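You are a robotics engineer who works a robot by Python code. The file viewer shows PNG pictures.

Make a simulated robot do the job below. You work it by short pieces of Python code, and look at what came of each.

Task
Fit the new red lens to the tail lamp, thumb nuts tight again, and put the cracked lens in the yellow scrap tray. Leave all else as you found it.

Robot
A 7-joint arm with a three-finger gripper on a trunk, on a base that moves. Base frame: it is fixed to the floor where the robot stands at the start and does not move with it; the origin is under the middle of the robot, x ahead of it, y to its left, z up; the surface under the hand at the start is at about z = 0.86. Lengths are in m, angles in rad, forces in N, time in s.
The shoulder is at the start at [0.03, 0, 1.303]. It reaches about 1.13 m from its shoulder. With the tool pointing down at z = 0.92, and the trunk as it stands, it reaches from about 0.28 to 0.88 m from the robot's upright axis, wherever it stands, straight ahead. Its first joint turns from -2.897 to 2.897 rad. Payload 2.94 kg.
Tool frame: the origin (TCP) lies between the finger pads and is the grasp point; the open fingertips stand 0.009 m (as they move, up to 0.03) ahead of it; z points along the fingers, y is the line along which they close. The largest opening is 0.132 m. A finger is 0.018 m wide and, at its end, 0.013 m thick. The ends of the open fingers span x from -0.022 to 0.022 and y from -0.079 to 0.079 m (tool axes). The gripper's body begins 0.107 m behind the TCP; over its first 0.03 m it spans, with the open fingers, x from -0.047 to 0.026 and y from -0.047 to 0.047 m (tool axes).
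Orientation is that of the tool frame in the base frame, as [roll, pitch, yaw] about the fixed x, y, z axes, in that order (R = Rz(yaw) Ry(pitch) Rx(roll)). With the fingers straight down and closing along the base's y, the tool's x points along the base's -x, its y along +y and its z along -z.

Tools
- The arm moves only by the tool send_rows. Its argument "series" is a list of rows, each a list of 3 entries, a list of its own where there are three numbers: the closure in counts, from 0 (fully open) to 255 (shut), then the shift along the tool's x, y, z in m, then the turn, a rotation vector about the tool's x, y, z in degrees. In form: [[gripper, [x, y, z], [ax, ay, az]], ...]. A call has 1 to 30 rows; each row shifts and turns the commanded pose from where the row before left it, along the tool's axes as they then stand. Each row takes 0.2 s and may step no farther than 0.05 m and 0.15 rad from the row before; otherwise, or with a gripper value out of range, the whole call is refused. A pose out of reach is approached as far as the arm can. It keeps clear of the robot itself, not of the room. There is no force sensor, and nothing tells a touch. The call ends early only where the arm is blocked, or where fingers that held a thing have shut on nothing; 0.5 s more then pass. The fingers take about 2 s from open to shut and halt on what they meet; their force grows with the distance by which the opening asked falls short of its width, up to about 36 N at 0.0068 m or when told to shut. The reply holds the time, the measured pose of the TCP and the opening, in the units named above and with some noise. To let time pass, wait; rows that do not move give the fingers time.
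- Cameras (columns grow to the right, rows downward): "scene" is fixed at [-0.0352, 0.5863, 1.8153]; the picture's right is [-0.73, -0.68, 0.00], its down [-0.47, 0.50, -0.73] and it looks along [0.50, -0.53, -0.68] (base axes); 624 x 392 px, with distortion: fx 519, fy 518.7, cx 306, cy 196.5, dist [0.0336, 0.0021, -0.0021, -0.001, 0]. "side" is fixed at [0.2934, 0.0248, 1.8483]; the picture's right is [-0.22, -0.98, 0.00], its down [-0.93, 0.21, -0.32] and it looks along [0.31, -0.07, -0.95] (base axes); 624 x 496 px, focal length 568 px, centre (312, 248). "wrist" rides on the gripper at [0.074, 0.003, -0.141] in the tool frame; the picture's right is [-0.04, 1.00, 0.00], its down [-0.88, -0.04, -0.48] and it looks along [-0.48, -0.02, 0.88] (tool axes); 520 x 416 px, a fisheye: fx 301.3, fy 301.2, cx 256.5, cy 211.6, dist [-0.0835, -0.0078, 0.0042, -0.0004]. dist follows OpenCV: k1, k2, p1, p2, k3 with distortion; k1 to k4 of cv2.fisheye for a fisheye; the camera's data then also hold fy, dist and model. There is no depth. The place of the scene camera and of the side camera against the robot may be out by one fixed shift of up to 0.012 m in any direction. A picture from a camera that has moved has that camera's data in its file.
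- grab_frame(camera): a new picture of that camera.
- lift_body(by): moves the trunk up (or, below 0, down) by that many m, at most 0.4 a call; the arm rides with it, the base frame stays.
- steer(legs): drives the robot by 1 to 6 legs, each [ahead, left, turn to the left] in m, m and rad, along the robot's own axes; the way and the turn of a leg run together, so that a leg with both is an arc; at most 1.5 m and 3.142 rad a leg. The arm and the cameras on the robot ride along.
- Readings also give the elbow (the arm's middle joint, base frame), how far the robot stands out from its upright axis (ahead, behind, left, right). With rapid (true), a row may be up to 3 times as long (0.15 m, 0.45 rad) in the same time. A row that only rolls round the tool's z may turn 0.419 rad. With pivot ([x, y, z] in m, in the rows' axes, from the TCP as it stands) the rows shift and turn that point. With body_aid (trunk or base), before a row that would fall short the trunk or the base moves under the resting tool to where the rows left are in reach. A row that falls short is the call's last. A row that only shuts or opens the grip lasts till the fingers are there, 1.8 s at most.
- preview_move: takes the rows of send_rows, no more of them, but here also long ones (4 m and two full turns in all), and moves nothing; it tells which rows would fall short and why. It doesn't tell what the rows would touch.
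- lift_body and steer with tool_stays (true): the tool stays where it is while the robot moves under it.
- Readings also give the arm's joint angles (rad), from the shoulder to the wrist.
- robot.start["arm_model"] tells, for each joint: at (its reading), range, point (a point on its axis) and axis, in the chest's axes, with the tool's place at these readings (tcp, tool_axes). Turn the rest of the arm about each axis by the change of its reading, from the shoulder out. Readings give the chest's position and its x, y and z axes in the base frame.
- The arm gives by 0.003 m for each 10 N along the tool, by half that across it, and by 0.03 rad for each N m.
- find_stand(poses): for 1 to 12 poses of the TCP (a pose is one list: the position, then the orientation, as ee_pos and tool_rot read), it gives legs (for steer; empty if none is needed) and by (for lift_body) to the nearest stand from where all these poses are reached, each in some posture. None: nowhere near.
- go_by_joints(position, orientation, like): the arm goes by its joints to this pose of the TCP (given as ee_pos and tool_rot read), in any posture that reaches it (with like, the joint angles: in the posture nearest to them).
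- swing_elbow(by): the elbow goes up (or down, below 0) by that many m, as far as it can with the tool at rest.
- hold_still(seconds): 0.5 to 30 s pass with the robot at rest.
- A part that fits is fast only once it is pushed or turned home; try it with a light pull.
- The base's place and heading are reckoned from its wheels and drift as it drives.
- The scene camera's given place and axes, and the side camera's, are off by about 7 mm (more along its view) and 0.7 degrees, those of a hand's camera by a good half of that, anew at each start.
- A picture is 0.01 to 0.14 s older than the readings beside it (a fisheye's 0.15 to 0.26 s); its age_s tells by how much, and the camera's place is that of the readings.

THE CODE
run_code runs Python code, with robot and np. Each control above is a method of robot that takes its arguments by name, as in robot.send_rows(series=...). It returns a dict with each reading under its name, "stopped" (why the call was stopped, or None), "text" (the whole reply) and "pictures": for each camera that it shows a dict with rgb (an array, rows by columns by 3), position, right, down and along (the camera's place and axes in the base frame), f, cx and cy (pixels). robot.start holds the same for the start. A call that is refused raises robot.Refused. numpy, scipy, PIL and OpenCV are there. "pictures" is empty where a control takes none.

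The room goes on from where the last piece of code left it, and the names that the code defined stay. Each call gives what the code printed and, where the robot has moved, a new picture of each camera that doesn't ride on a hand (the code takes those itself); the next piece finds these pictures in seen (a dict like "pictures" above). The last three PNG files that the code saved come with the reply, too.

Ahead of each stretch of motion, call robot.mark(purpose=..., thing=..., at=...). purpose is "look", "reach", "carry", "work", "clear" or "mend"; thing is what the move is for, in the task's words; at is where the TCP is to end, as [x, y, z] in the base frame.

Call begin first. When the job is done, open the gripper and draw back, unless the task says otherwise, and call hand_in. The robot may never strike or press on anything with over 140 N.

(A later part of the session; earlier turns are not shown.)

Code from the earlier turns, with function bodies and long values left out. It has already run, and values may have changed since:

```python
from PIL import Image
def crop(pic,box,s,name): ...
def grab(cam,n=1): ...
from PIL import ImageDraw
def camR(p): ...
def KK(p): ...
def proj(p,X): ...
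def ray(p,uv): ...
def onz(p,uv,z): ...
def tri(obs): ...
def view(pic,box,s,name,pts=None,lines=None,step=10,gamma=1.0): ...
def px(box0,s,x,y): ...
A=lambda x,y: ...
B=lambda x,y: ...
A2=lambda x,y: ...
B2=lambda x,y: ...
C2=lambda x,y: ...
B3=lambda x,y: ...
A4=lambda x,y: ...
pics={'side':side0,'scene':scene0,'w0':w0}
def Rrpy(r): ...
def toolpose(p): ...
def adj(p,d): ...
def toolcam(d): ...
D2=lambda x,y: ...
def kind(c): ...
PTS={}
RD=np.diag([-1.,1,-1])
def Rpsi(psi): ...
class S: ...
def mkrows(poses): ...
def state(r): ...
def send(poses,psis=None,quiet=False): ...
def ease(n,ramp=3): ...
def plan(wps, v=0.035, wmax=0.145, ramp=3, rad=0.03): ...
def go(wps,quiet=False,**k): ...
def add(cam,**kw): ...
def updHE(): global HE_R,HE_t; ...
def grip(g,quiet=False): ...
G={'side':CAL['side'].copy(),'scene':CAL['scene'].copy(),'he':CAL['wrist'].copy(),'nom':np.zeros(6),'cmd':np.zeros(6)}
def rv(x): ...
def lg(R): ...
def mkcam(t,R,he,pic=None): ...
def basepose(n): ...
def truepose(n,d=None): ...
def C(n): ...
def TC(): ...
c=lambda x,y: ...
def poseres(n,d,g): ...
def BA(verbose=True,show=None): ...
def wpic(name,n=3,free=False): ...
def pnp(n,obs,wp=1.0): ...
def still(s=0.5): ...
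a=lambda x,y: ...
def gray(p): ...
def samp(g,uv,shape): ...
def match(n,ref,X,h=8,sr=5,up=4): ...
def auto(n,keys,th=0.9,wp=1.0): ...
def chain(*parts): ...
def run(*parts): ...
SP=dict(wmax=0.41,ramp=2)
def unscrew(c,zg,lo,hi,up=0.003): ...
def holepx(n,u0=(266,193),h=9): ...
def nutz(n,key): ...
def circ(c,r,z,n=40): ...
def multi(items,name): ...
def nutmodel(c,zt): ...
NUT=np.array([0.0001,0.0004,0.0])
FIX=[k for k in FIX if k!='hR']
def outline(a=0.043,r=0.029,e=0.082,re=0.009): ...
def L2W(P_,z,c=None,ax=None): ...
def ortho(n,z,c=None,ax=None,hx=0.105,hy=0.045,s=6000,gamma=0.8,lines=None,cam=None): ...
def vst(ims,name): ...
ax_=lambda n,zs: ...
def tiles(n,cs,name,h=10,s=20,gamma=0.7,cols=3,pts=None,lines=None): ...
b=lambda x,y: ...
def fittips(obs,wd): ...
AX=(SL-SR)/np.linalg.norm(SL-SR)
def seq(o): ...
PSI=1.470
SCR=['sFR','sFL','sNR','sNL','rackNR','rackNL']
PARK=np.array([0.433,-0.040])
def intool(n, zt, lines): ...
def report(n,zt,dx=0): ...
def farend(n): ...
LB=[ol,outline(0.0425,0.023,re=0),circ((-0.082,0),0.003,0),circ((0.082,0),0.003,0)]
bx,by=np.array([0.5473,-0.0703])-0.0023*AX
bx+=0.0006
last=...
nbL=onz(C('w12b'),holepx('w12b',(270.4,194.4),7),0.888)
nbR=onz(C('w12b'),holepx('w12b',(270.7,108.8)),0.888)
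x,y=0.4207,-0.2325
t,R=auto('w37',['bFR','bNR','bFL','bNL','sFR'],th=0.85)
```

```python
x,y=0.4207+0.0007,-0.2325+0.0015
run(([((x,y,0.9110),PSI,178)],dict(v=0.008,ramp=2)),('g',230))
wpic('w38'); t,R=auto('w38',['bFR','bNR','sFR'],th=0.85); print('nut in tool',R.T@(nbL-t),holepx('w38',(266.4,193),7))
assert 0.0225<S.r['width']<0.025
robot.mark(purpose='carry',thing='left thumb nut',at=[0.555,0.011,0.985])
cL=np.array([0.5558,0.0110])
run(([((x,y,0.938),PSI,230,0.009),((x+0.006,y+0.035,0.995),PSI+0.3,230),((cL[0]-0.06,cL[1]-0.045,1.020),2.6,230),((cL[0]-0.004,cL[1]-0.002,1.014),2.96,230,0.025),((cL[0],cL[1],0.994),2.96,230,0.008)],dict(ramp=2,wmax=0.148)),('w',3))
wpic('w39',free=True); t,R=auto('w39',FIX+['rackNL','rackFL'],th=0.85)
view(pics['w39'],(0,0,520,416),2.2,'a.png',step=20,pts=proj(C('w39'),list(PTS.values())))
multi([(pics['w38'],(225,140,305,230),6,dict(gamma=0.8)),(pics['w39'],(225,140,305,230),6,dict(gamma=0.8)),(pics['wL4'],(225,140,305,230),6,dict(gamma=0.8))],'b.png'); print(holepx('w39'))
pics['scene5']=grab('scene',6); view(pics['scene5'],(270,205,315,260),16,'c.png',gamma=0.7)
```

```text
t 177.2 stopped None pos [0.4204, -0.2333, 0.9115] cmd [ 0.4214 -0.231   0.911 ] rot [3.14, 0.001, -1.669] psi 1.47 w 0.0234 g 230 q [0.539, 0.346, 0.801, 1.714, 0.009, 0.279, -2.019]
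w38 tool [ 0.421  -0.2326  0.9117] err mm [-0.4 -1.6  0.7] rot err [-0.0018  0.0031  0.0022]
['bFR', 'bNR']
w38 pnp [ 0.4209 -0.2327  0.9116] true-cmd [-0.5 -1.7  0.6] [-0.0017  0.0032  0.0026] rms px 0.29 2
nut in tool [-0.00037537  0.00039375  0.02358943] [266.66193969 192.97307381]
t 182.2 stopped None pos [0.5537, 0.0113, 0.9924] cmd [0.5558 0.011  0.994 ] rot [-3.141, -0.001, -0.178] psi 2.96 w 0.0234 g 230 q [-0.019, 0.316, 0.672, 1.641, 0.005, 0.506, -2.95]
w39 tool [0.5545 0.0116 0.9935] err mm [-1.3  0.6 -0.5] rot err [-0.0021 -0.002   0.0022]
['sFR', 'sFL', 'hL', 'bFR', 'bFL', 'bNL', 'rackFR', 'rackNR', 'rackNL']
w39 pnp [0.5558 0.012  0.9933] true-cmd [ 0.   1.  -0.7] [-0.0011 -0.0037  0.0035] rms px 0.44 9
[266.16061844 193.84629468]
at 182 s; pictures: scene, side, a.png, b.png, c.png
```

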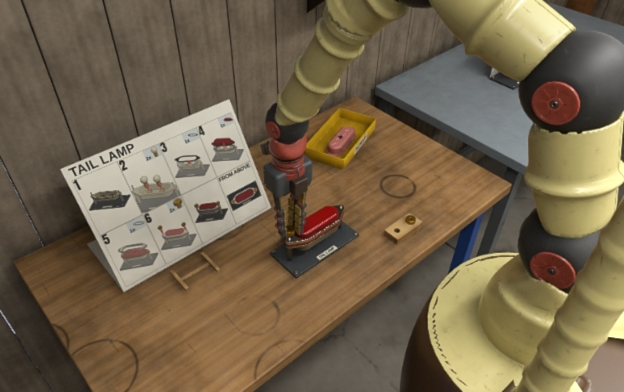

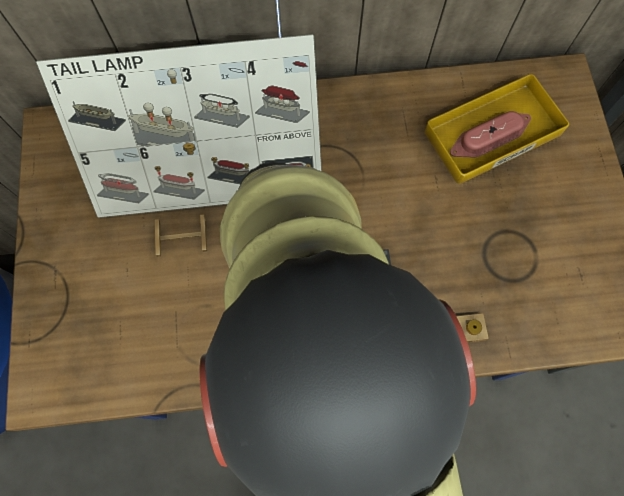

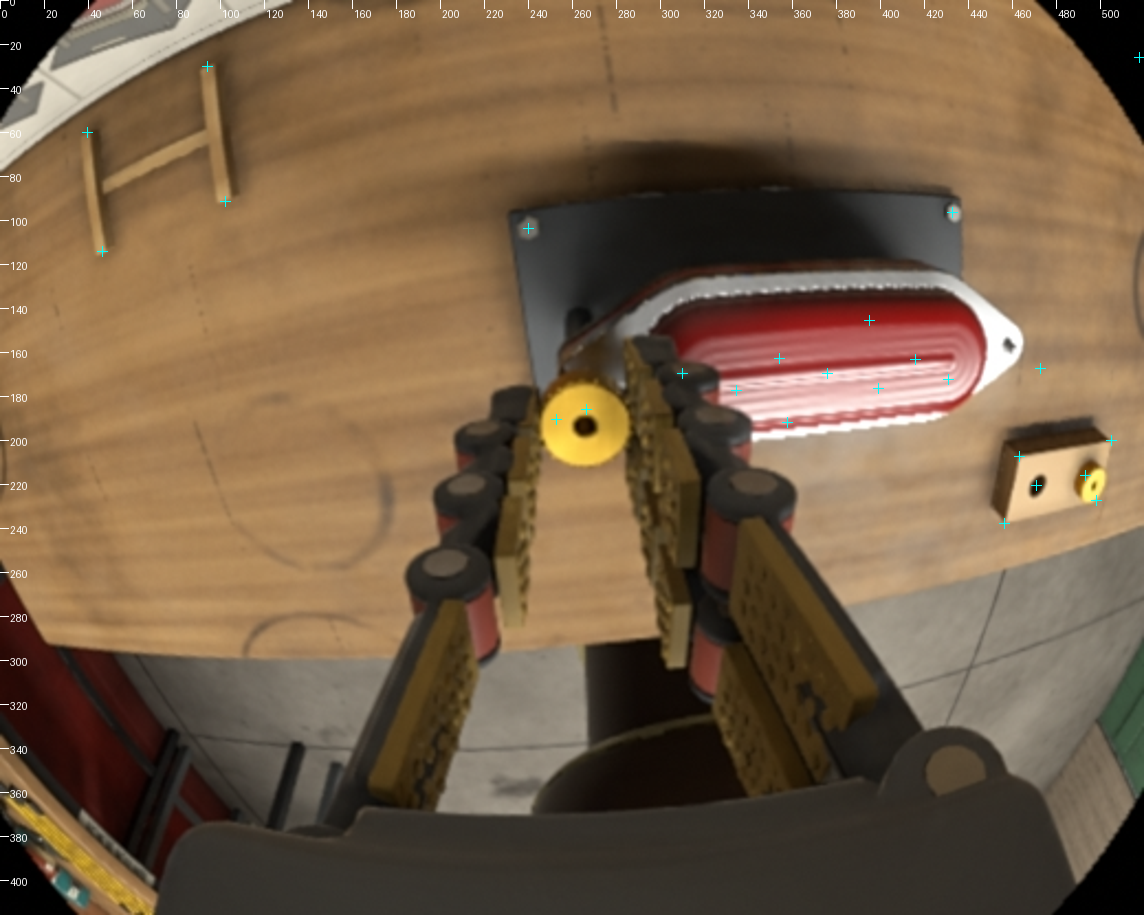

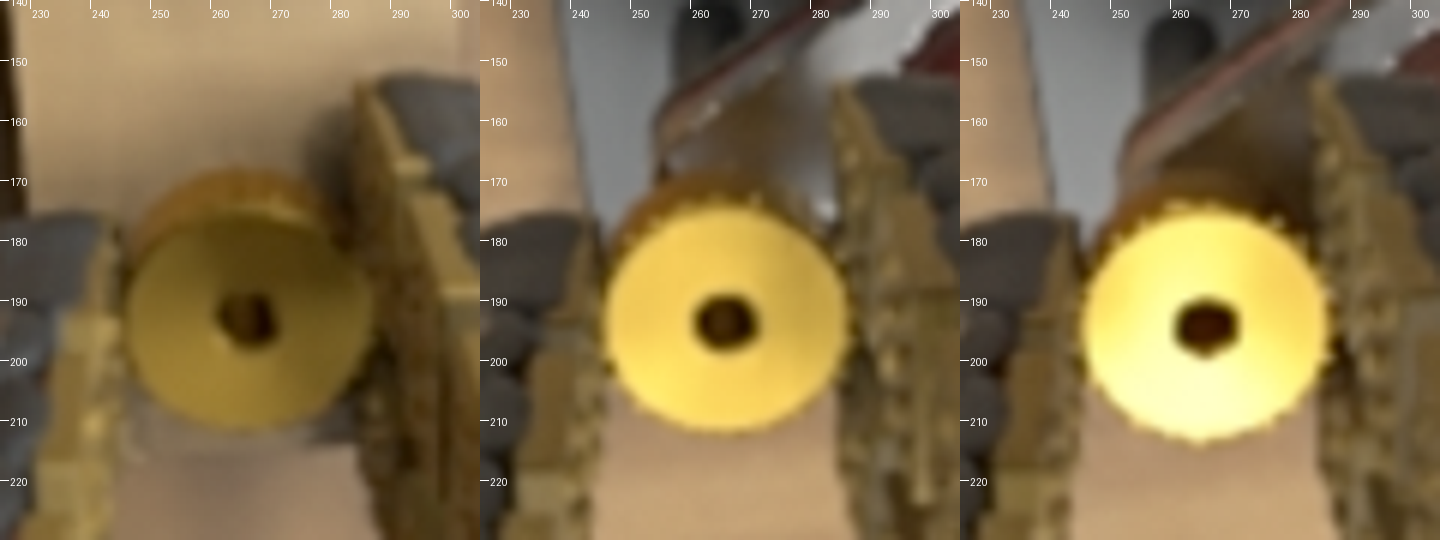

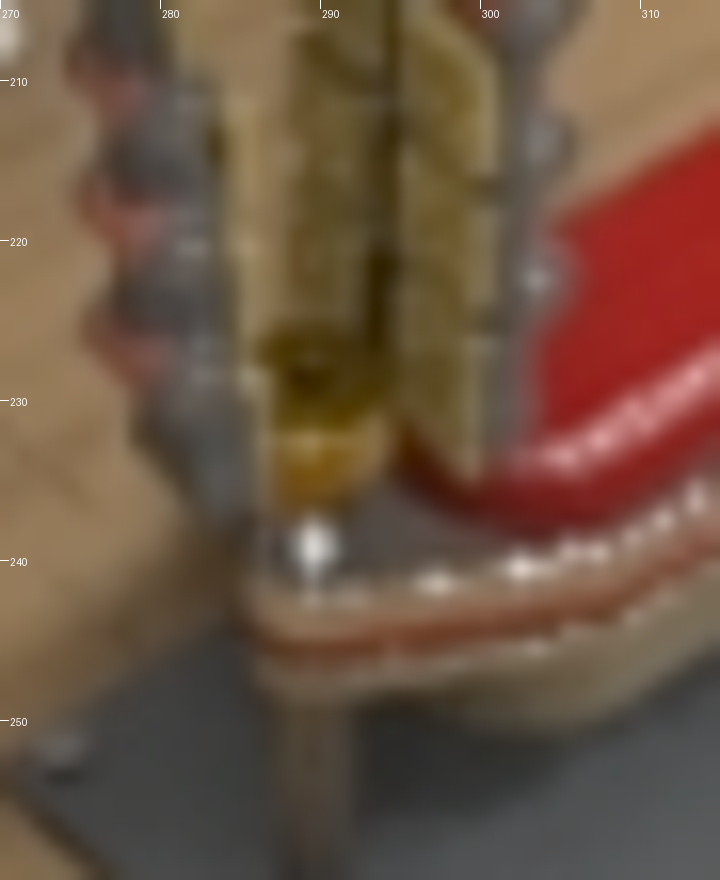

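```python
cL=np.array([0.5558,0.0106]); FIX2=FIX+['rackNL','rackFL']
run(([((cL[0],cL[1],0.9848),2.96,230)],dict(v=0.003,ramp=1)),('w',1))
wpic('w40'); t,R=auto('w40',FIX2,th=0.85); nutz('w40','nutL')
assert t[2]<0.9875
robot.mark(purpose='work',thing='left thumb nut',at=[0.555,0.011,0.982])
run(([((cL[0],cL[1],0.9842),-2.89,230)],dict(wmax=0.34,ramp=3)),([((cL[0],cL[1],0.9885),-2.89,230)],dict(v=0.0025,ramp=1)),('w',1))
wpic('w41'); t,R=auto('w41',FIX2,th=0.85); nutz('w41','nutL')
multi([(pics['w40'],(225,140,305,230),6,dict(gamma=0.8)),(pics['w41'],(225,140,305,230),6,dict(gamma=0.8)),(pics['wL0'],(225,140,305,230),6,dict(gamma=0.8))],'b.png')
```

```text
t 183.2 stopped None pos [0.5545, 0.0125, 0.9842] cmd [0.5558 0.0106 0.9848] rot [-3.141, -0.003, -0.178] psi 2.96 w 0.0234 g 230 q [-0.019, 0.328, 0.679, 1.634, 0.005, 0.492, -2.948]
w40 tool [0.555  0.0122 0.9844] err mm [-0.8  1.6 -0.4] rot err [-0.0027 -0.0031  0.0032]
['sFR', 'sFL', 'hL', 'bFR', 'bFL', 'rackFR', 'rackNR', 'rackNL']
w40 pnp [0.5554 0.0115 0.9851] true-cmd [-0.4  0.9  0.3] [-0.0034 -0.0035  0.0036] rms px 0.4 8
w40 hole px [266.09 193.72] nut rise mm 3.27 [ 0.02 -0.  ]
t 187.9 stopped None pos [0.5545, 0.012, 0.9839] cmd [0.5558 0.0106 0.9885] rot [-3.136, -0.002, 0.247] psi -2.89 w 0.0234 g 230 q [-0.016, 0.325, 0.684, 1.634, 0.014, 0.494, 2.899]
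w41 tool [0.5544 0.0125 0.9844] err mm [-1.4  1.9 -4.1] rot err [ 0.0012  0.0006 -0.0048]
['sFR', 'sFL', 'hL', 'bFR', 'bFL', 'rackNR', 'rackNL']
w41 pnp [0.5554 0.0117 0.9845] true-cmd [-0.4  1.1 -4. ] [ 0.0015 -0.0009 -0.0044] rms px 0.51 7
w41 hole px [266.07 193.75] nut rise mm 2.7 [ 0.34 -0.02]
at 188 s; pictures: scene, side, b.png
```

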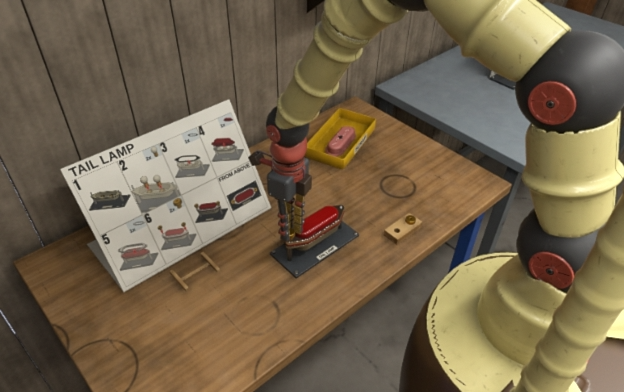

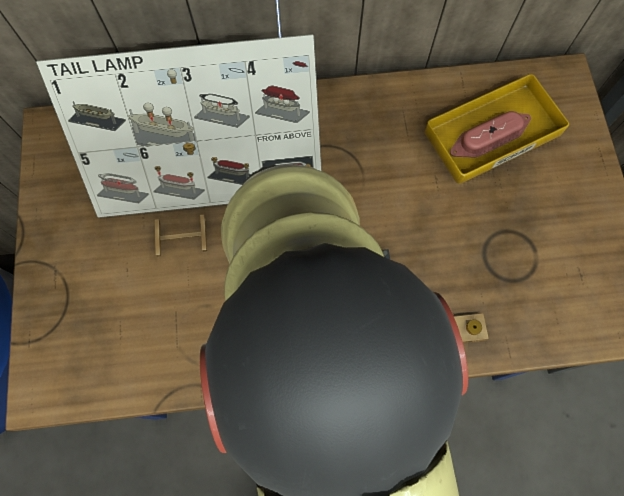

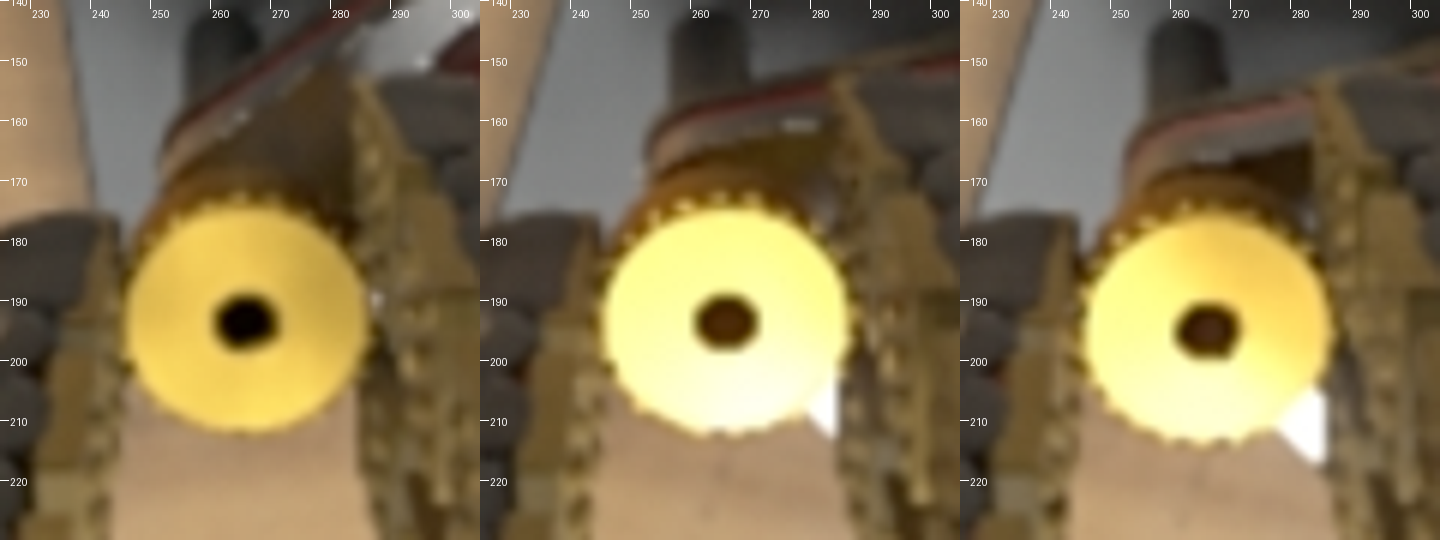

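```python
def knurl(n):
    tc=mkcam(np.zeros(3),RD,G['he']); c0=onz(tc,holepx(n,(266.2,194),8),-0.022); g=gray(pics[n]); a=np.radians(np.arange(120,240,0.5)); best=[]
    prof=0
    for dz in(0.0005,0.001,0.0015):
        X=np.c_[c0[0]+0.0124*np.cos(a),c0[1]+0.0124*np.sin(a),np.full(len(a),c0[2]-dz)]; prof=prof+samp(g,proj(tc,X),(1,len(a)))[0]/3
    from scipy.ndimage import gaussian_filter1d
    prof=(prof-gaussian_filter1d(prof,20))*np.hanning(len(a))
    F={N:(prof*np.exp(-1j*N*(a-np.pi))).mean() for N in range(18,32)}; Nb=max(F,key=lambda N:abs(F[N]))
    return Nb,round(float(-np.degrees(np.angle(F[24]))/24),1),round(float(abs(F[24])),1)
for n in('w3','w4','wL0','wL1','w40','w41'): print(n,knurl(n))
def regrip(c,zg,psi):
    run(([((c[0],c[1],zg),S.psi,230)],dict(ramp=1)),('g',186),([((c[0],c[1],zg),psi,186)],SP),('g',230))
def turn(c,z,psi,w=1,**k):
    run(([((c[0],c[1],z),psi,230)],k or SP),('w',w))
def chk(n,key):
    wpic(n); t,R=auto(n,FIX2,th=0.85); nutz(n,key); lag=lg(R@S.R.T)[2]; print('   >>',n,'knurl',knurl(n),'lag',round(lag,4),'reading lag',round(lg(Rrpy(S.r['tool_rot'])@S.R.T)[2],4)); return lag
for k,zg in((2,0.9846),(3,0.9839),(4,0.9832)):
    regrip(cL,zg,2.96); wpic('tLa%d'%k); print('   knurl at grip',knurl('tLa%d'%k))
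    turn(cL,zg-0.0008,-2.89,2)
    if chk('tLb%d'%k,'nutL')>0.012: break
multi([(pics['tLa%d'%k],(225,140,305,230),6,dict(gamma=0.8)),(pics['tLb%d'%k],(225,140,305,230),6,dict(gamma=0.8)),(pics['wL0'],(225,140,305,230),6,dict(gamma=0.8))],'b.png')
```

```text
w3 (24, -2.2, 5.3)
w4 (24, -1.9, 4.3)
wL0 (24, -5.5, 4.0)
wL1 (24, -4.9, 6.2)
w40 (24, 0.4, 3.3)
w41 (24, 0.7, 6.8)
t 193.2 stopped None pos [0.5544, 0.012, 0.9844] cmd [0.5558 0.0106 0.9846] rot [-3.138, -0.003, -0.173] psi 2.96 w 0.024 g 230 q [-0.017, 0.323, 0.686, 1.63, 0.009, 0.494, -2.958]
tLa2 tool [0.5541 0.0119 0.9846] err mm [-1.7  1.3 -0. ] rot err [-0.0011 -0.0017  0.0076]
   knurl at grip (24, -5.2, 3.8)
t 196.9 stopped None pos [0.5543, 0.0119, 0.9836] cmd [0.5558 0.0106 0.9838] rot [-3.135, -0.001, 0.252] psi -2.89 w 0.024 g 230 q [-0.016, 0.326, 0.688, 1.627, 0.016, 0.496, 2.892]
tLb2 tool [0.5542 0.0121 0.9834] err mm [-1.6  1.5 -0.4] rot err [ 0.0018  0.0007 -0.    ]
['sFR', 'sFL', 'hL', 'bFR', 'bFL', 'rackNR', 'rackNL']
tLb2 pnp [0.5553 0.0115 0.984 ] true-cmd [-0.5  0.9  0.2] [ 0.0022 -0.0006  0.0058] rms px 0.49 7
tLb2 hole px [265.95 193.07] nut rise mm 1.48 [ 0.26 -0.02]
   >> tLb2 knurl (24, -4.9, 5.5) lag 0.0058 reading lag 0.0004
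t 202.4 stopped None pos [0.5539, 0.0124, 0.9831] cmd [0.5558 0.0106 0.9839] rot [3.139, 0.001, -0.174] psi 2.96 w 0.024 g 230 q [-0.021, 0.328, 0.688, 1.625, -0.003, 0.496, -2.944]
tLa3 tool [0.5543 0.0123 0.9827] err mm [-1.5  1.7 -1.2] rot err [-0.0065  0.0021  0.0081]
   knurl at grip (24, 4.6, 3.2)
t 206.1 stopped None pos [0.5553, 0.0122, 0.9821] cmd [0.5558 0.0106 0.9831] rot [3.14, 0.0, 0.254] psi -2.89 w 0.024 g 230 q [-0.019, 0.328, 0.691, 1.625, 0.0, 0.492, 2.908]
tLb3 tool [0.5548 0.0126 0.9823] err mm [-1.   2.  -0.8] rot err [-0.0049 -0.0012  0.0015]
['sFR', 'sFL', 'hL', 'bFR', 'bFL', 'rackNR', 'rackNL']
tLb3 pnp [0.5553 0.0118 0.9823] true-cmd [-0.5  1.2 -0.8] [-0.0044 -0.0021  0.005 ] rms px 0.43 7
tLb3 hole px [266.34 194.01] nut rise mm 1.05 [ 0.06 -0.01]
   >> tLb3 knurl (24, 4.0, 5.3) lag 0.005 reading lag 0.0024
t 211.6 stopped None pos [0.5535, 0.0128, 0.9801] cmd [0.5558 0.0106 0.9832] rot [-3.141, 0.0, -0.172] psi 2.96 w 0.024 g 230 q [-0.019, 0.332, 0.689, 1.625, 0.002, 0.49, -2.95]
tLa4 tool [0.5541 0.0128 0.9804] err mm [-1.7  2.2 -2.8] rot err [-0.0036  0.      0.0085]
   knurl at grip (24, -1.2, 2.8)
t 215.4 stopped None pos [0.5534, 0.0129, 0.9798] cmd [0.5558 0.0106 0.9824] rot [-3.142, -0.002, 0.25] psi -2.89 w 0.024 g 230 q [-0.019, 0.332, 0.691, 1.623, 0.007, 0.489, 2.906]
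tLb4 tool [0.5538 0.013  0.9794] err mm [-2.   2.4 -3. ] rot err [-0.0034 -0.0012 -0.002 ]
['sFR', 'sFL', 'hL', 'bFR', 'bFL', 'rackNR', 'rackNL']
tLb4 pnp [0.5555 0.0122 0.9801] true-cmd [-0.3  1.6 -2.3] [-0.0036 -0.0029 -0.0008] rms px 0.51 7
tLb4 hole px [266.48 195.26] nut rise mm -0.29 [ 0.63 -0.05]
   >> tLb4 knurl (24, -2.2, 6.7) lag -0.0008 reading lag -0.0016
at 215 s; pictures: scene, side, b.png
```

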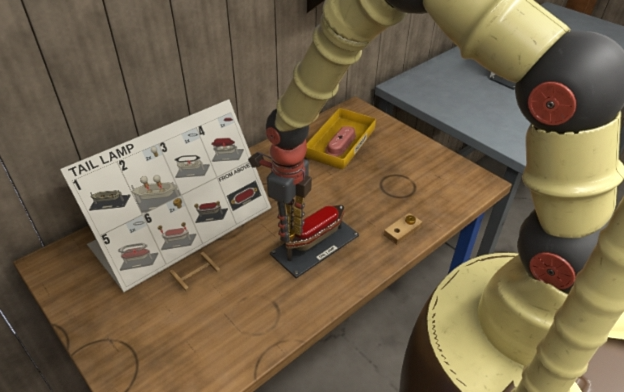

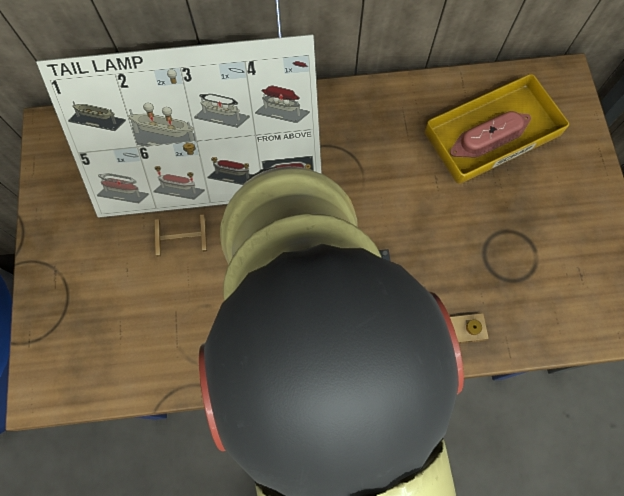

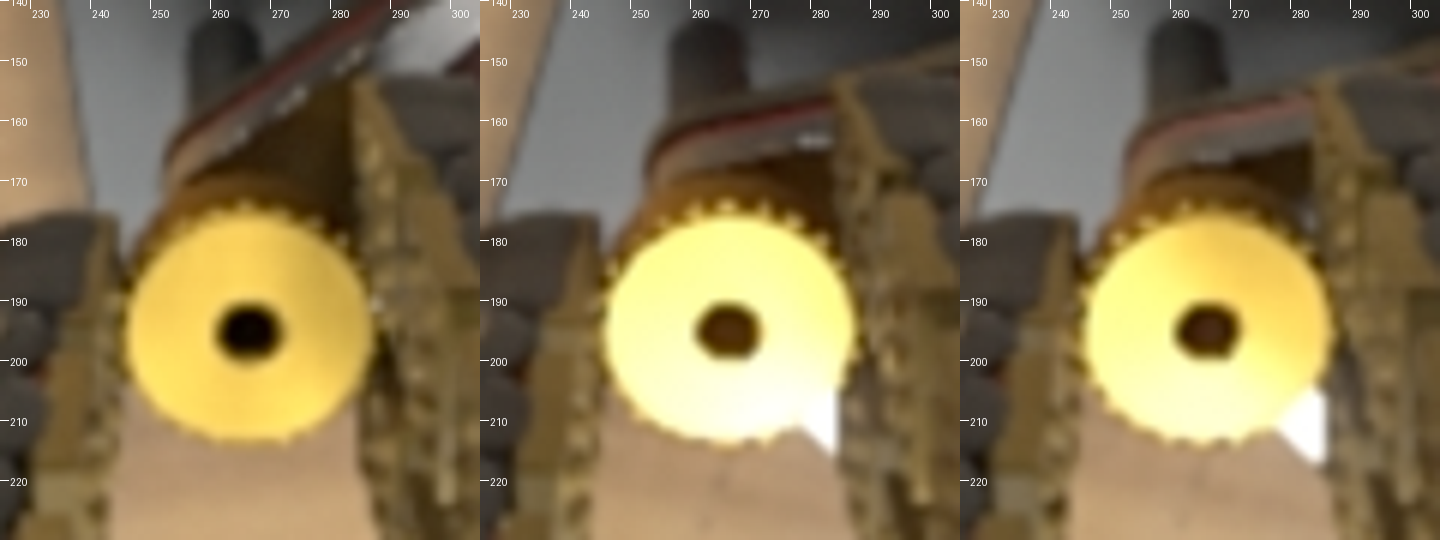

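```python
regrip(cL,0.9832,2.96); chk('tLa5','nutL'); k0=knurl('tLa5')[1]
zt=truepose('tLa5')[0][2]; assert zt>0.9805
wrap=lambda d:(d+7.5)%15-7.5
for i in range(1,9):
    turn(cL,0.9832-0.0001*i,2.96-0.654*i,1,wmax=0.25,ramp=2)
    n='tLc%d'%i; lag=chk(n,'nutL'); dk=wrap(knurl(n)[1]-k0); print('   slip',dk)
    if abs(dk)>2.2 or lg(Rrpy(S.r['tool_rot'])@S.R.T)[2]>0.012: break
multi([(pics['tLa5'],(225,140,305,230),6,dict(gamma=0.8)),(pics[n],(225,140,305,230),6,dict(gamma=0.8))],'b.png')
```

```text
t 220.6 stopped None pos [0.5533, 0.0127, 0.9803] cmd [0.5558 0.0106 0.9832] rot [-3.141, -0.002, -0.174] psi 2.96 w 0.024 g 230 q [-0.019, 0.332, 0.688, 1.627, 0.005, 0.489, -2.953]
tLa5 tool [0.5538 0.0121 0.9809] err mm [-2.   1.5 -2.3] rot err [-0.0028 -0.0016  0.0077]
['sFR', 'sFL', 'hL', 'bFR', 'bFL', 'bNL', 'rackFR', 'rackNR', 'rackNL']
tLa5 pnp [0.5551 0.0116 0.9809] true-cmd [-0.7  1.  -2.3] [-0.003  -0.0029  0.0084] rms px 0.42 9
tLa5 hole px [266.21 194.26] nut rise mm 0.51 [-0.06  0.  ]
   >> tLa5 knurl (24, 7.2, 3.5) lag 0.0084 reading lag 0.0076
t 221.8 stopped None pos [0.5534, 0.0126, 0.9802] cmd [0.5558 0.0106 0.9831] rot [-3.139, 0.0, -0.829] psi 2.306 w 0.024 g 230 q [-0.017, 0.332, 0.688, 1.627, 0.007, 0.489, -2.302]
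tLc1 tool [0.5542 0.0118 0.9801] err mm [-1.6  1.2 -3. ] rot err [-0.002  -0.0006  0.0074]
['sFL', 'rackNL']
tLc1 pnp [0.5545 0.0131 0.9794] true-cmd [-1.3  2.5 -3.7] [-0.0031 -0.0003  0.0074] rms px 1.95 2
tLc1 hole px [266.25 194.28] nut rise mm 2.48 [ 0.79 -0.06]
   >> tLc1 knurl (24, 7.1, 3.4) lag 0.0074 reading lag 0.0066
   slip -0.10000000000000053
t 222.9 stopped None pos [0.5536, 0.0123, 0.9801] cmd [0.5558 0.0106 0.983 ] rot [-3.141, 0.005, -1.484] psi 1.652 w 0.024 g 230 q [-0.016, 0.332, 0.688, 1.627, 0.016, 0.489, -1.656]
tLc2 tool [0.5542 0.0119 0.9806] err mm [-1.6  1.3 -2.4] rot err [0.0028 0.0004 0.006 ]
['sFL']
tLc2 pnp [0.5543 0.0126 0.9809] true-cmd [-1.5  2.  -2.1] [0.0037 0.0002 0.0062] rms px 0.2 1
tLc2 hole px [268.22 191.66] nut rise mm -0.1 [-3.96  0.25]
   >> tLc2 knurl (22, -4.1, 0.3) lag 0.0062 reading lag 0.0056
   slip 3.6999999999999993
at 223 s; pictures: scene, side, b.png
```

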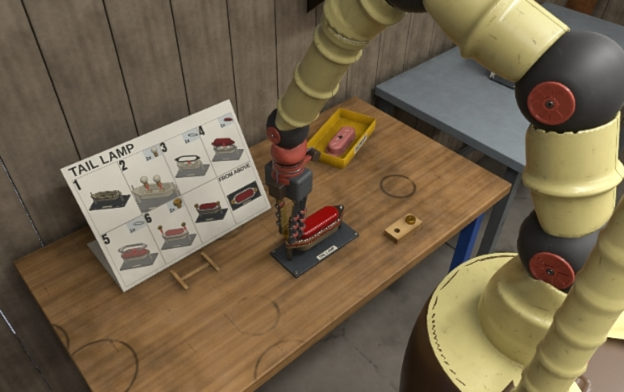

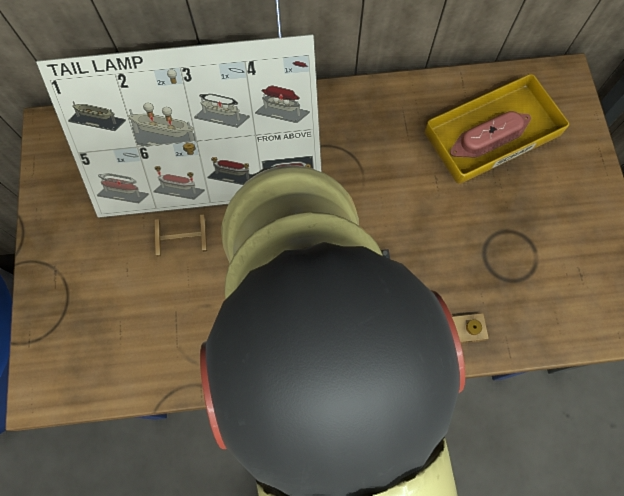

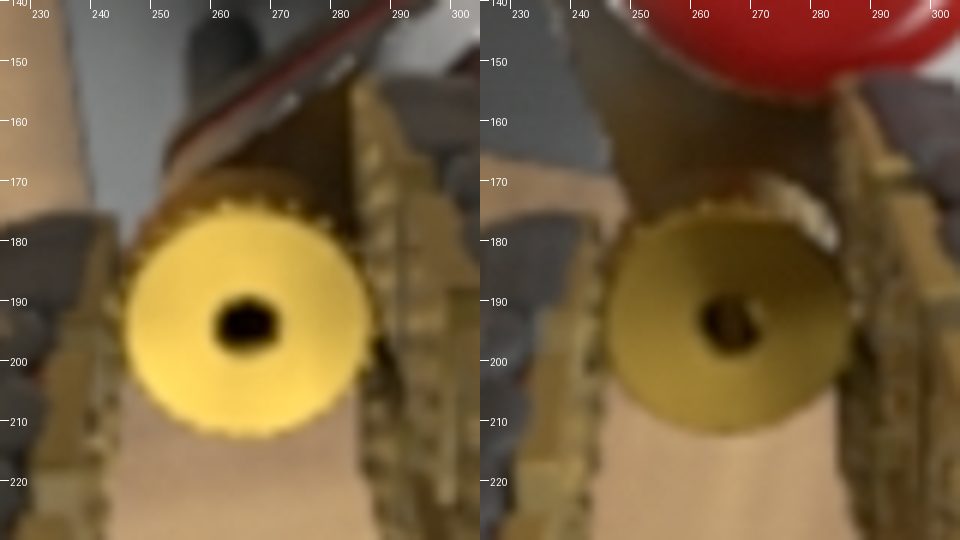

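```python
from scipy.ndimage import gaussian_filter1d
def unwrapped(n,c):
    tc=mkcam(np.zeros(3),RD,G['he']); c0=onz(tc,c,-0.022); a=np.radians(np.arange(0,360,1/3)); rr=np.arange(0.0105,0.0150,0.00005); A_,R_=np.meshgrid(a,rr)
    X=np.c_[c0[0]+(R_*np.cos(A_)).ravel(),c0[1]+(R_*np.sin(A_)).ravel(),np.full(A_.size,c0[2])]
    I=samp(gray(pics[n]),proj(tc,X),A_.shape); I=I-gaussian_filter1d(I,20,axis=1,mode='wrap'); return I,a,rr
def knurl2(n,c):
    I,a,rr=unwrapped(n,c); pr=I[(rr>0.0119)&(rr<0.0131)].mean(0); out=[]
    for a0 in(np.pi,0):
        d=np.angle(np.exp(1j*(a-a0))); w_=np.where(abs(d)<1.05,np.cos(d/1.05*np.pi/2)**2,0); F=(pr*w_*np.exp(-24j*a)).sum()/w_.sum()
        out+=[round(float(-np.degrees(np.angle(F))/24),1),round(float(abs(F)),1)]
    return out
def strips(ns,c,name):
    ims=[]
    for n in ns:
        I=unwrapped(n,c)[0]; im=Image.fromarray(np.clip(128+I/I.std()*45,0,255).astype(np.uint8)).convert('RGB'); ImageDraw.Draw(im).text((2,2),n,fill='cyan'); ims.append(im)
    vst(ims,name)
kc=(266.25,194.28); wpic('tLc2',10); ns=['tLa5','tLc1','tLc2']
for n in ns: print(n,knurl2(n,kc))
rlag=lambda:lg(Rrpy(S.r['tool_rot'])@S.R.T)[2]
for i in (3,4):
    turn(cL,0.9830,2.96-0.654*i,1,wmax=0.25,ramp=2)
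    n='tLc%d'%i; wpic(n,10); ns.append(n); print('  >>',knurl2(n,kc),'lag',rlag().round(4))
    if rlag()>0.012: break
strips(ns,kc,'a.png')
multi([(pics[n],(225,150,305,230),4,dict(gamma=0.7)) for n in ns[1:]],'b.png')
```

```text
tLc2 tool [0.5542 0.0119 0.9806] err mm [-1.6  1.3 -2.4] rot err [0.0028 0.0004 0.006 ]
tLa5 [7.2, 5.0, 7.0, 3.0]
tLc1 [7.1, 5.3, 7.1, 4.4]
tLc2 [6.7, 2.0, 1.9, 0.5]
t 224.0 stopped None pos [0.5541, 0.0126, 0.981] cmd [0.5558 0.0106 0.983 ] rot [3.141, -0.001, -2.135] psi 0.998 w 0.024 g 230 q [-0.019, 0.332, 0.688, 1.627, 0.003, 0.489, -0.991]
tLc3 tool [0.5544 0.0129 0.9806] err mm [-1.4  2.3 -2.4] rot err [-0.003   0.0008  0.0084]
  >> [2.5, 0.9, 0.3, 1.3] lag 0.0086
t 225.2 stopped None pos [0.5536, 0.0124, 0.9809] cmd [0.5558 0.0106 0.983 ] rot [-3.14, 0.0, -2.789] psi 0.344 w 0.024 g 230 q [-0.019, 0.332, 0.688, 1.627, 0.0, 0.489, -0.332]
tLc4 tool [0.554  0.0123 0.9808] err mm [-1.8  1.7 -2.2] rot err [-0.0032  0.0002  0.0073]
  >> [-0.7, 0.8, -2.0, 0.4] lag 0.0086
at 225 s; pictures: scene, side, a.png, b.png
```

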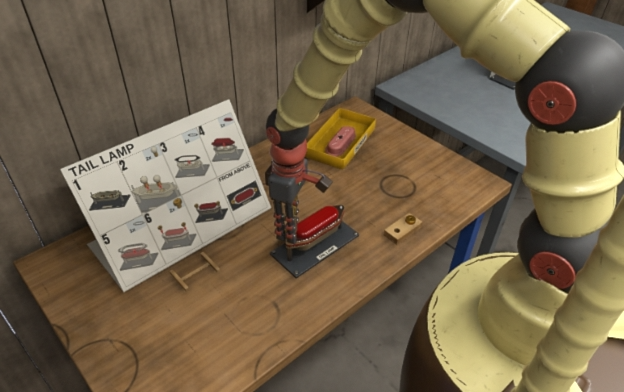

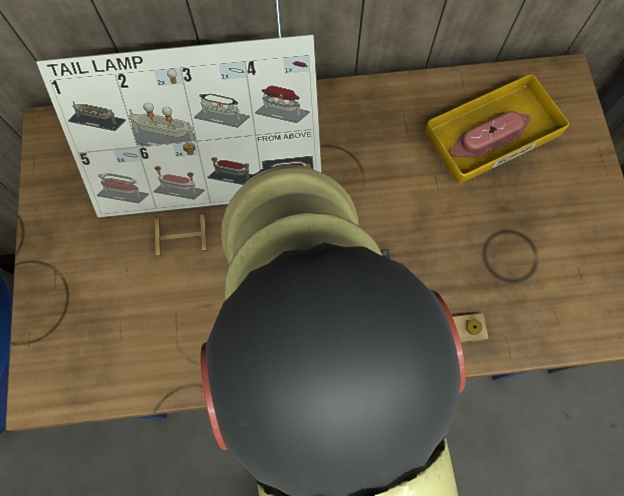

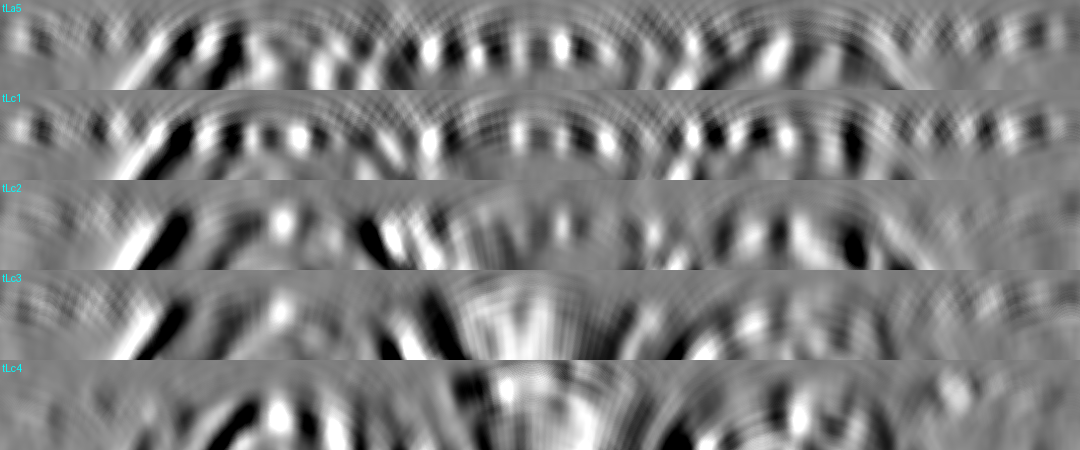

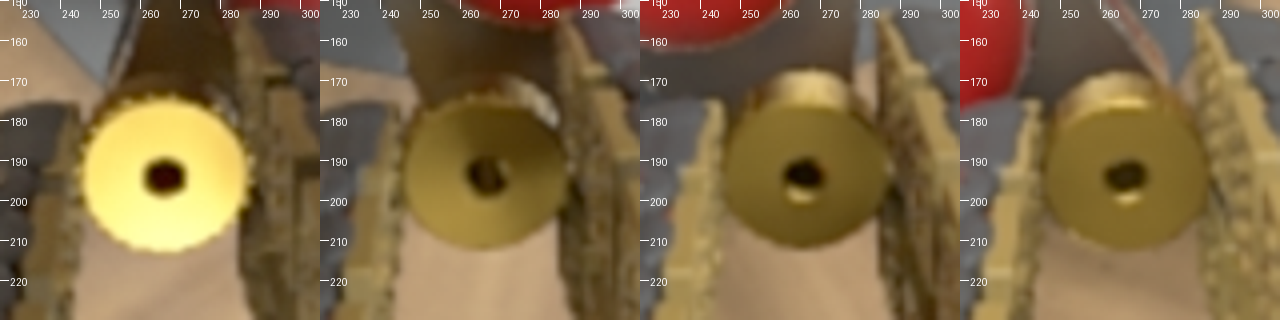

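```python
ns=['tLa5']
for i,ps in enumerate((-2.50,-2.587)):
    turn(cL,0.9830,ps,2,wmax=0.3,ramp=2)
    n='tLd%d'%i; wpic(n,6); ns.append(n); auto(n,FIX2,th=0.85); nutz(n,'nutL'); print('  >>',knurl(n),knurl2(n,holepx(n)),'lag',rlag().round(4))
strips(ns,kc,'a.png')
multi([(pics[n],(225,140,305,230),5,dict(gamma=0.8)) for n in ns[1:]+['wL0']],'b.png')
```

```text
t 227.9 stopped None pos [0.5536, 0.0134, 0.9792] cmd [0.5558 0.0106 0.983 ] rot [3.141, 0.002, 0.64] psi -2.5 w 0.0235 g 230 q [-0.019, 0.332, 0.691, 1.623, 0.002, 0.492, 2.519]
tLd0 tool [0.5541 0.0126 0.9802] err mm [-1.7  2.  -2.8] rot err [-0.0035  0.0016 -0.0017]
['sFR', 'sFL', 'sNL']
tLd0 pnp [0.5551 0.0114 0.9801] true-cmd [-0.7  0.8 -2.9] [-0.0043  0.0006 -0.0003] rms px 0.32 3
tLd0 hole px [266.09 193.87] nut rise mm -0.8 [-0.07  0.01]
  >> (24, -0.7, 4.8) [-0.6, 6.3, -2.4, 3.4] lag -0.0016
t 229.8 stopped None pos [0.554, 0.0136, 0.9791] cmd [0.5558 0.0106 0.983 ] rot [-3.14, 0.001, 0.562] psi -2.587 w 0.0235 g 230 q [-0.019, 0.333, 0.689, 1.621, 0.003, 0.496, 2.599]
tLd1 tool [0.554  0.0129 0.9801] err mm [-1.8  2.3 -2.9] rot err [-0.0015  0.0019  0.0055]
['sFR', 'sFL']
tLd1 pnp [0.5554 0.012  0.9804] true-cmd [-0.4  1.4 -2.6] [-0.0028  0.0005  0.0056] rms px 0.25 2
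tLd1 hole px [266.15 194.35] nut rise mm -1.04 [ 0.5  -0.04]
  >> (23, 3.0, 4.7) [3.1, 7.6, 3.2, 3.7] lag 0.0074
at 231 s; pictures: scene, side, a.png, b.png
```

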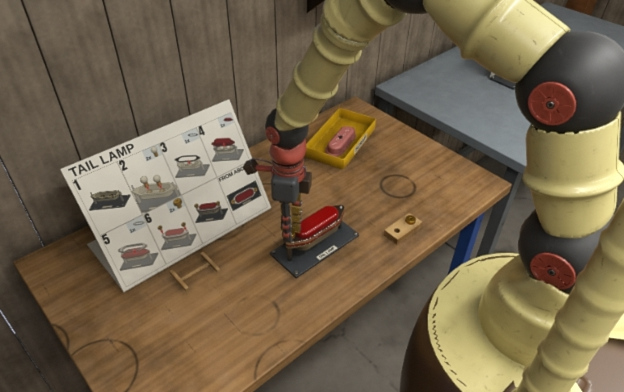

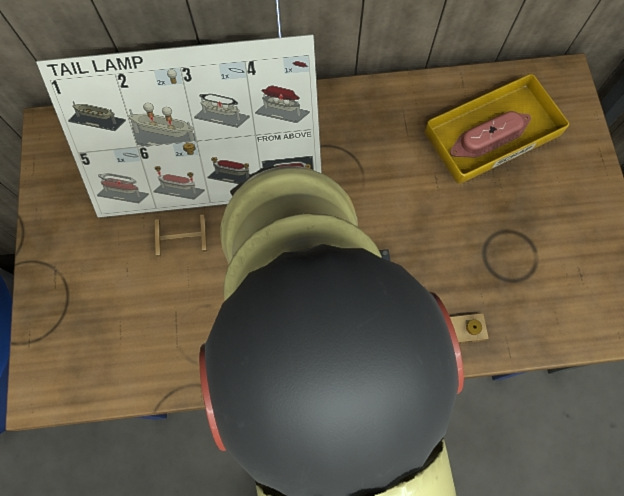

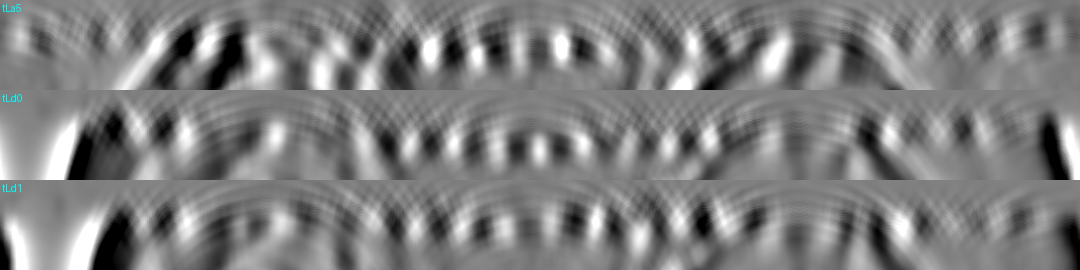

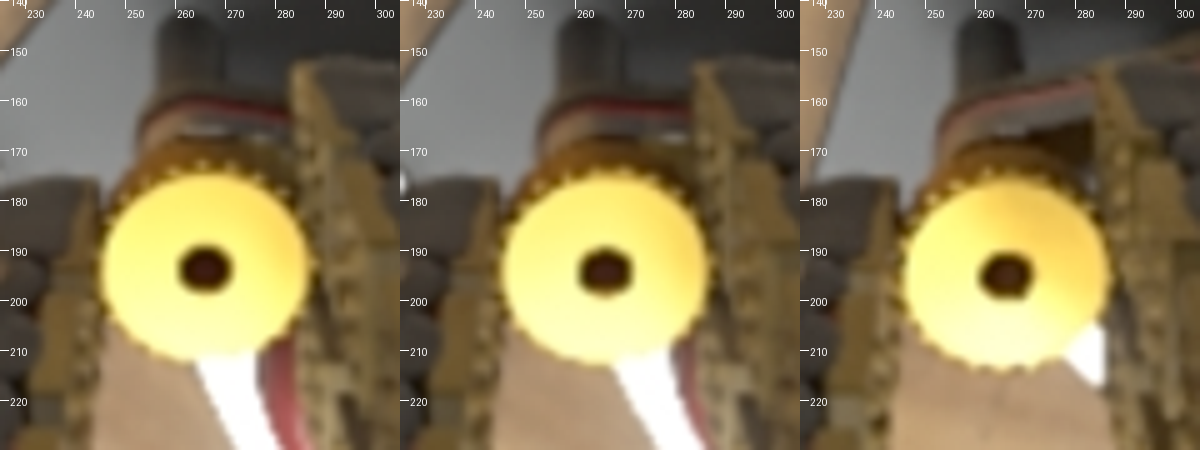

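```python
robot.mark(purpose='clear',thing='left thumb nut',at=[0.555,0.011,1.01])
run(('g',178))
robot.mark(purpose='reach',thing='right thumb nut',at=[float(nbR[0]),float(nbR[1]),0.911])
PB=0.3; x,y=nbR[:2]-(Rpsi(PB)@NUT)[:2]-np.array([-0.0006,-0.0008])
run(([((cL[0],cL[1],1.005),S.psi+0.1,178,0.011),((cL[0]-0.035,cL[1]-0.04,1.015),S.psi+0.6,178),((x+0.006,y+0.012,0.960),PB-0.1,178),((x,y,0.928),PB,178,0.014)],dict(ramp=2,wmax=0.148)),('w',3))
wpic('w42',free=True); t,R=auto('w42',FIX2,th=0.85)
view(pics['w42'],(0,0,520,416),2.2,'a.png',step=20,pts=proj(C('w42'),list(PTS.values())))
view(pics['w42'],(200,120,340,240),6,'b.png',step=20,gamma=0.8,lines=[proj(C('w42'),circ(nbR,0.012,0.888))],pts=proj(C('w42'),[nbR,PTS['bFR'],PTS['bNR'],PTS['bFL'],PTS['bNL']]))
pics['side3']=grab('side',8); pics['scene6']=grab('scene',8)
multi([(pics['side3'],(270,245,400,320),6,dict(gamma=0.6)),(pics['scene6'],(275,195,355,265),7,dict(gamma=0.6,lines=[proj(C('scene'),L) for L in nutmodel(PTS['nutL'],PTS['nutL'][2])[:1]]))],'c.png')
```

```text
t 231.9 stopped None pos [0.5539, 0.0111, 0.9809] cmd [0.5558 0.0106 0.983 ] rot [-3.14, 0.003, 0.56] psi -2.587 w 0.0401 g 178 q [-0.017, 0.333, 0.689, 1.62, 0.0, 0.499, 2.601]
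t 238.3 stopped None pos [0.4145, -0.2801, 0.9269] cmd [ 0.4147 -0.2817  0.928 ] rot [-3.14, -0.004, -2.838] psi 0.3 w 0.0401 g 178 q [0.632, 0.344, 0.78, 1.677, -0.005, 0.337, -0.929]
w42 tool [ 0.4145 -0.2809  0.9271] err mm [-0.2  0.9 -0.9] rot err [-0.0042  0.0033  0.0025]
['sNL', 'bNR', 'bNL']
w42 pnp [ 0.4147 -0.2814  0.9268] true-cmd [ 0.   0.4 -1.2] [-0.0041  0.0029  0.0011] rms px 0.38 3
at 240 s; pictures: scene, side, a.png, b.png, c.png
```

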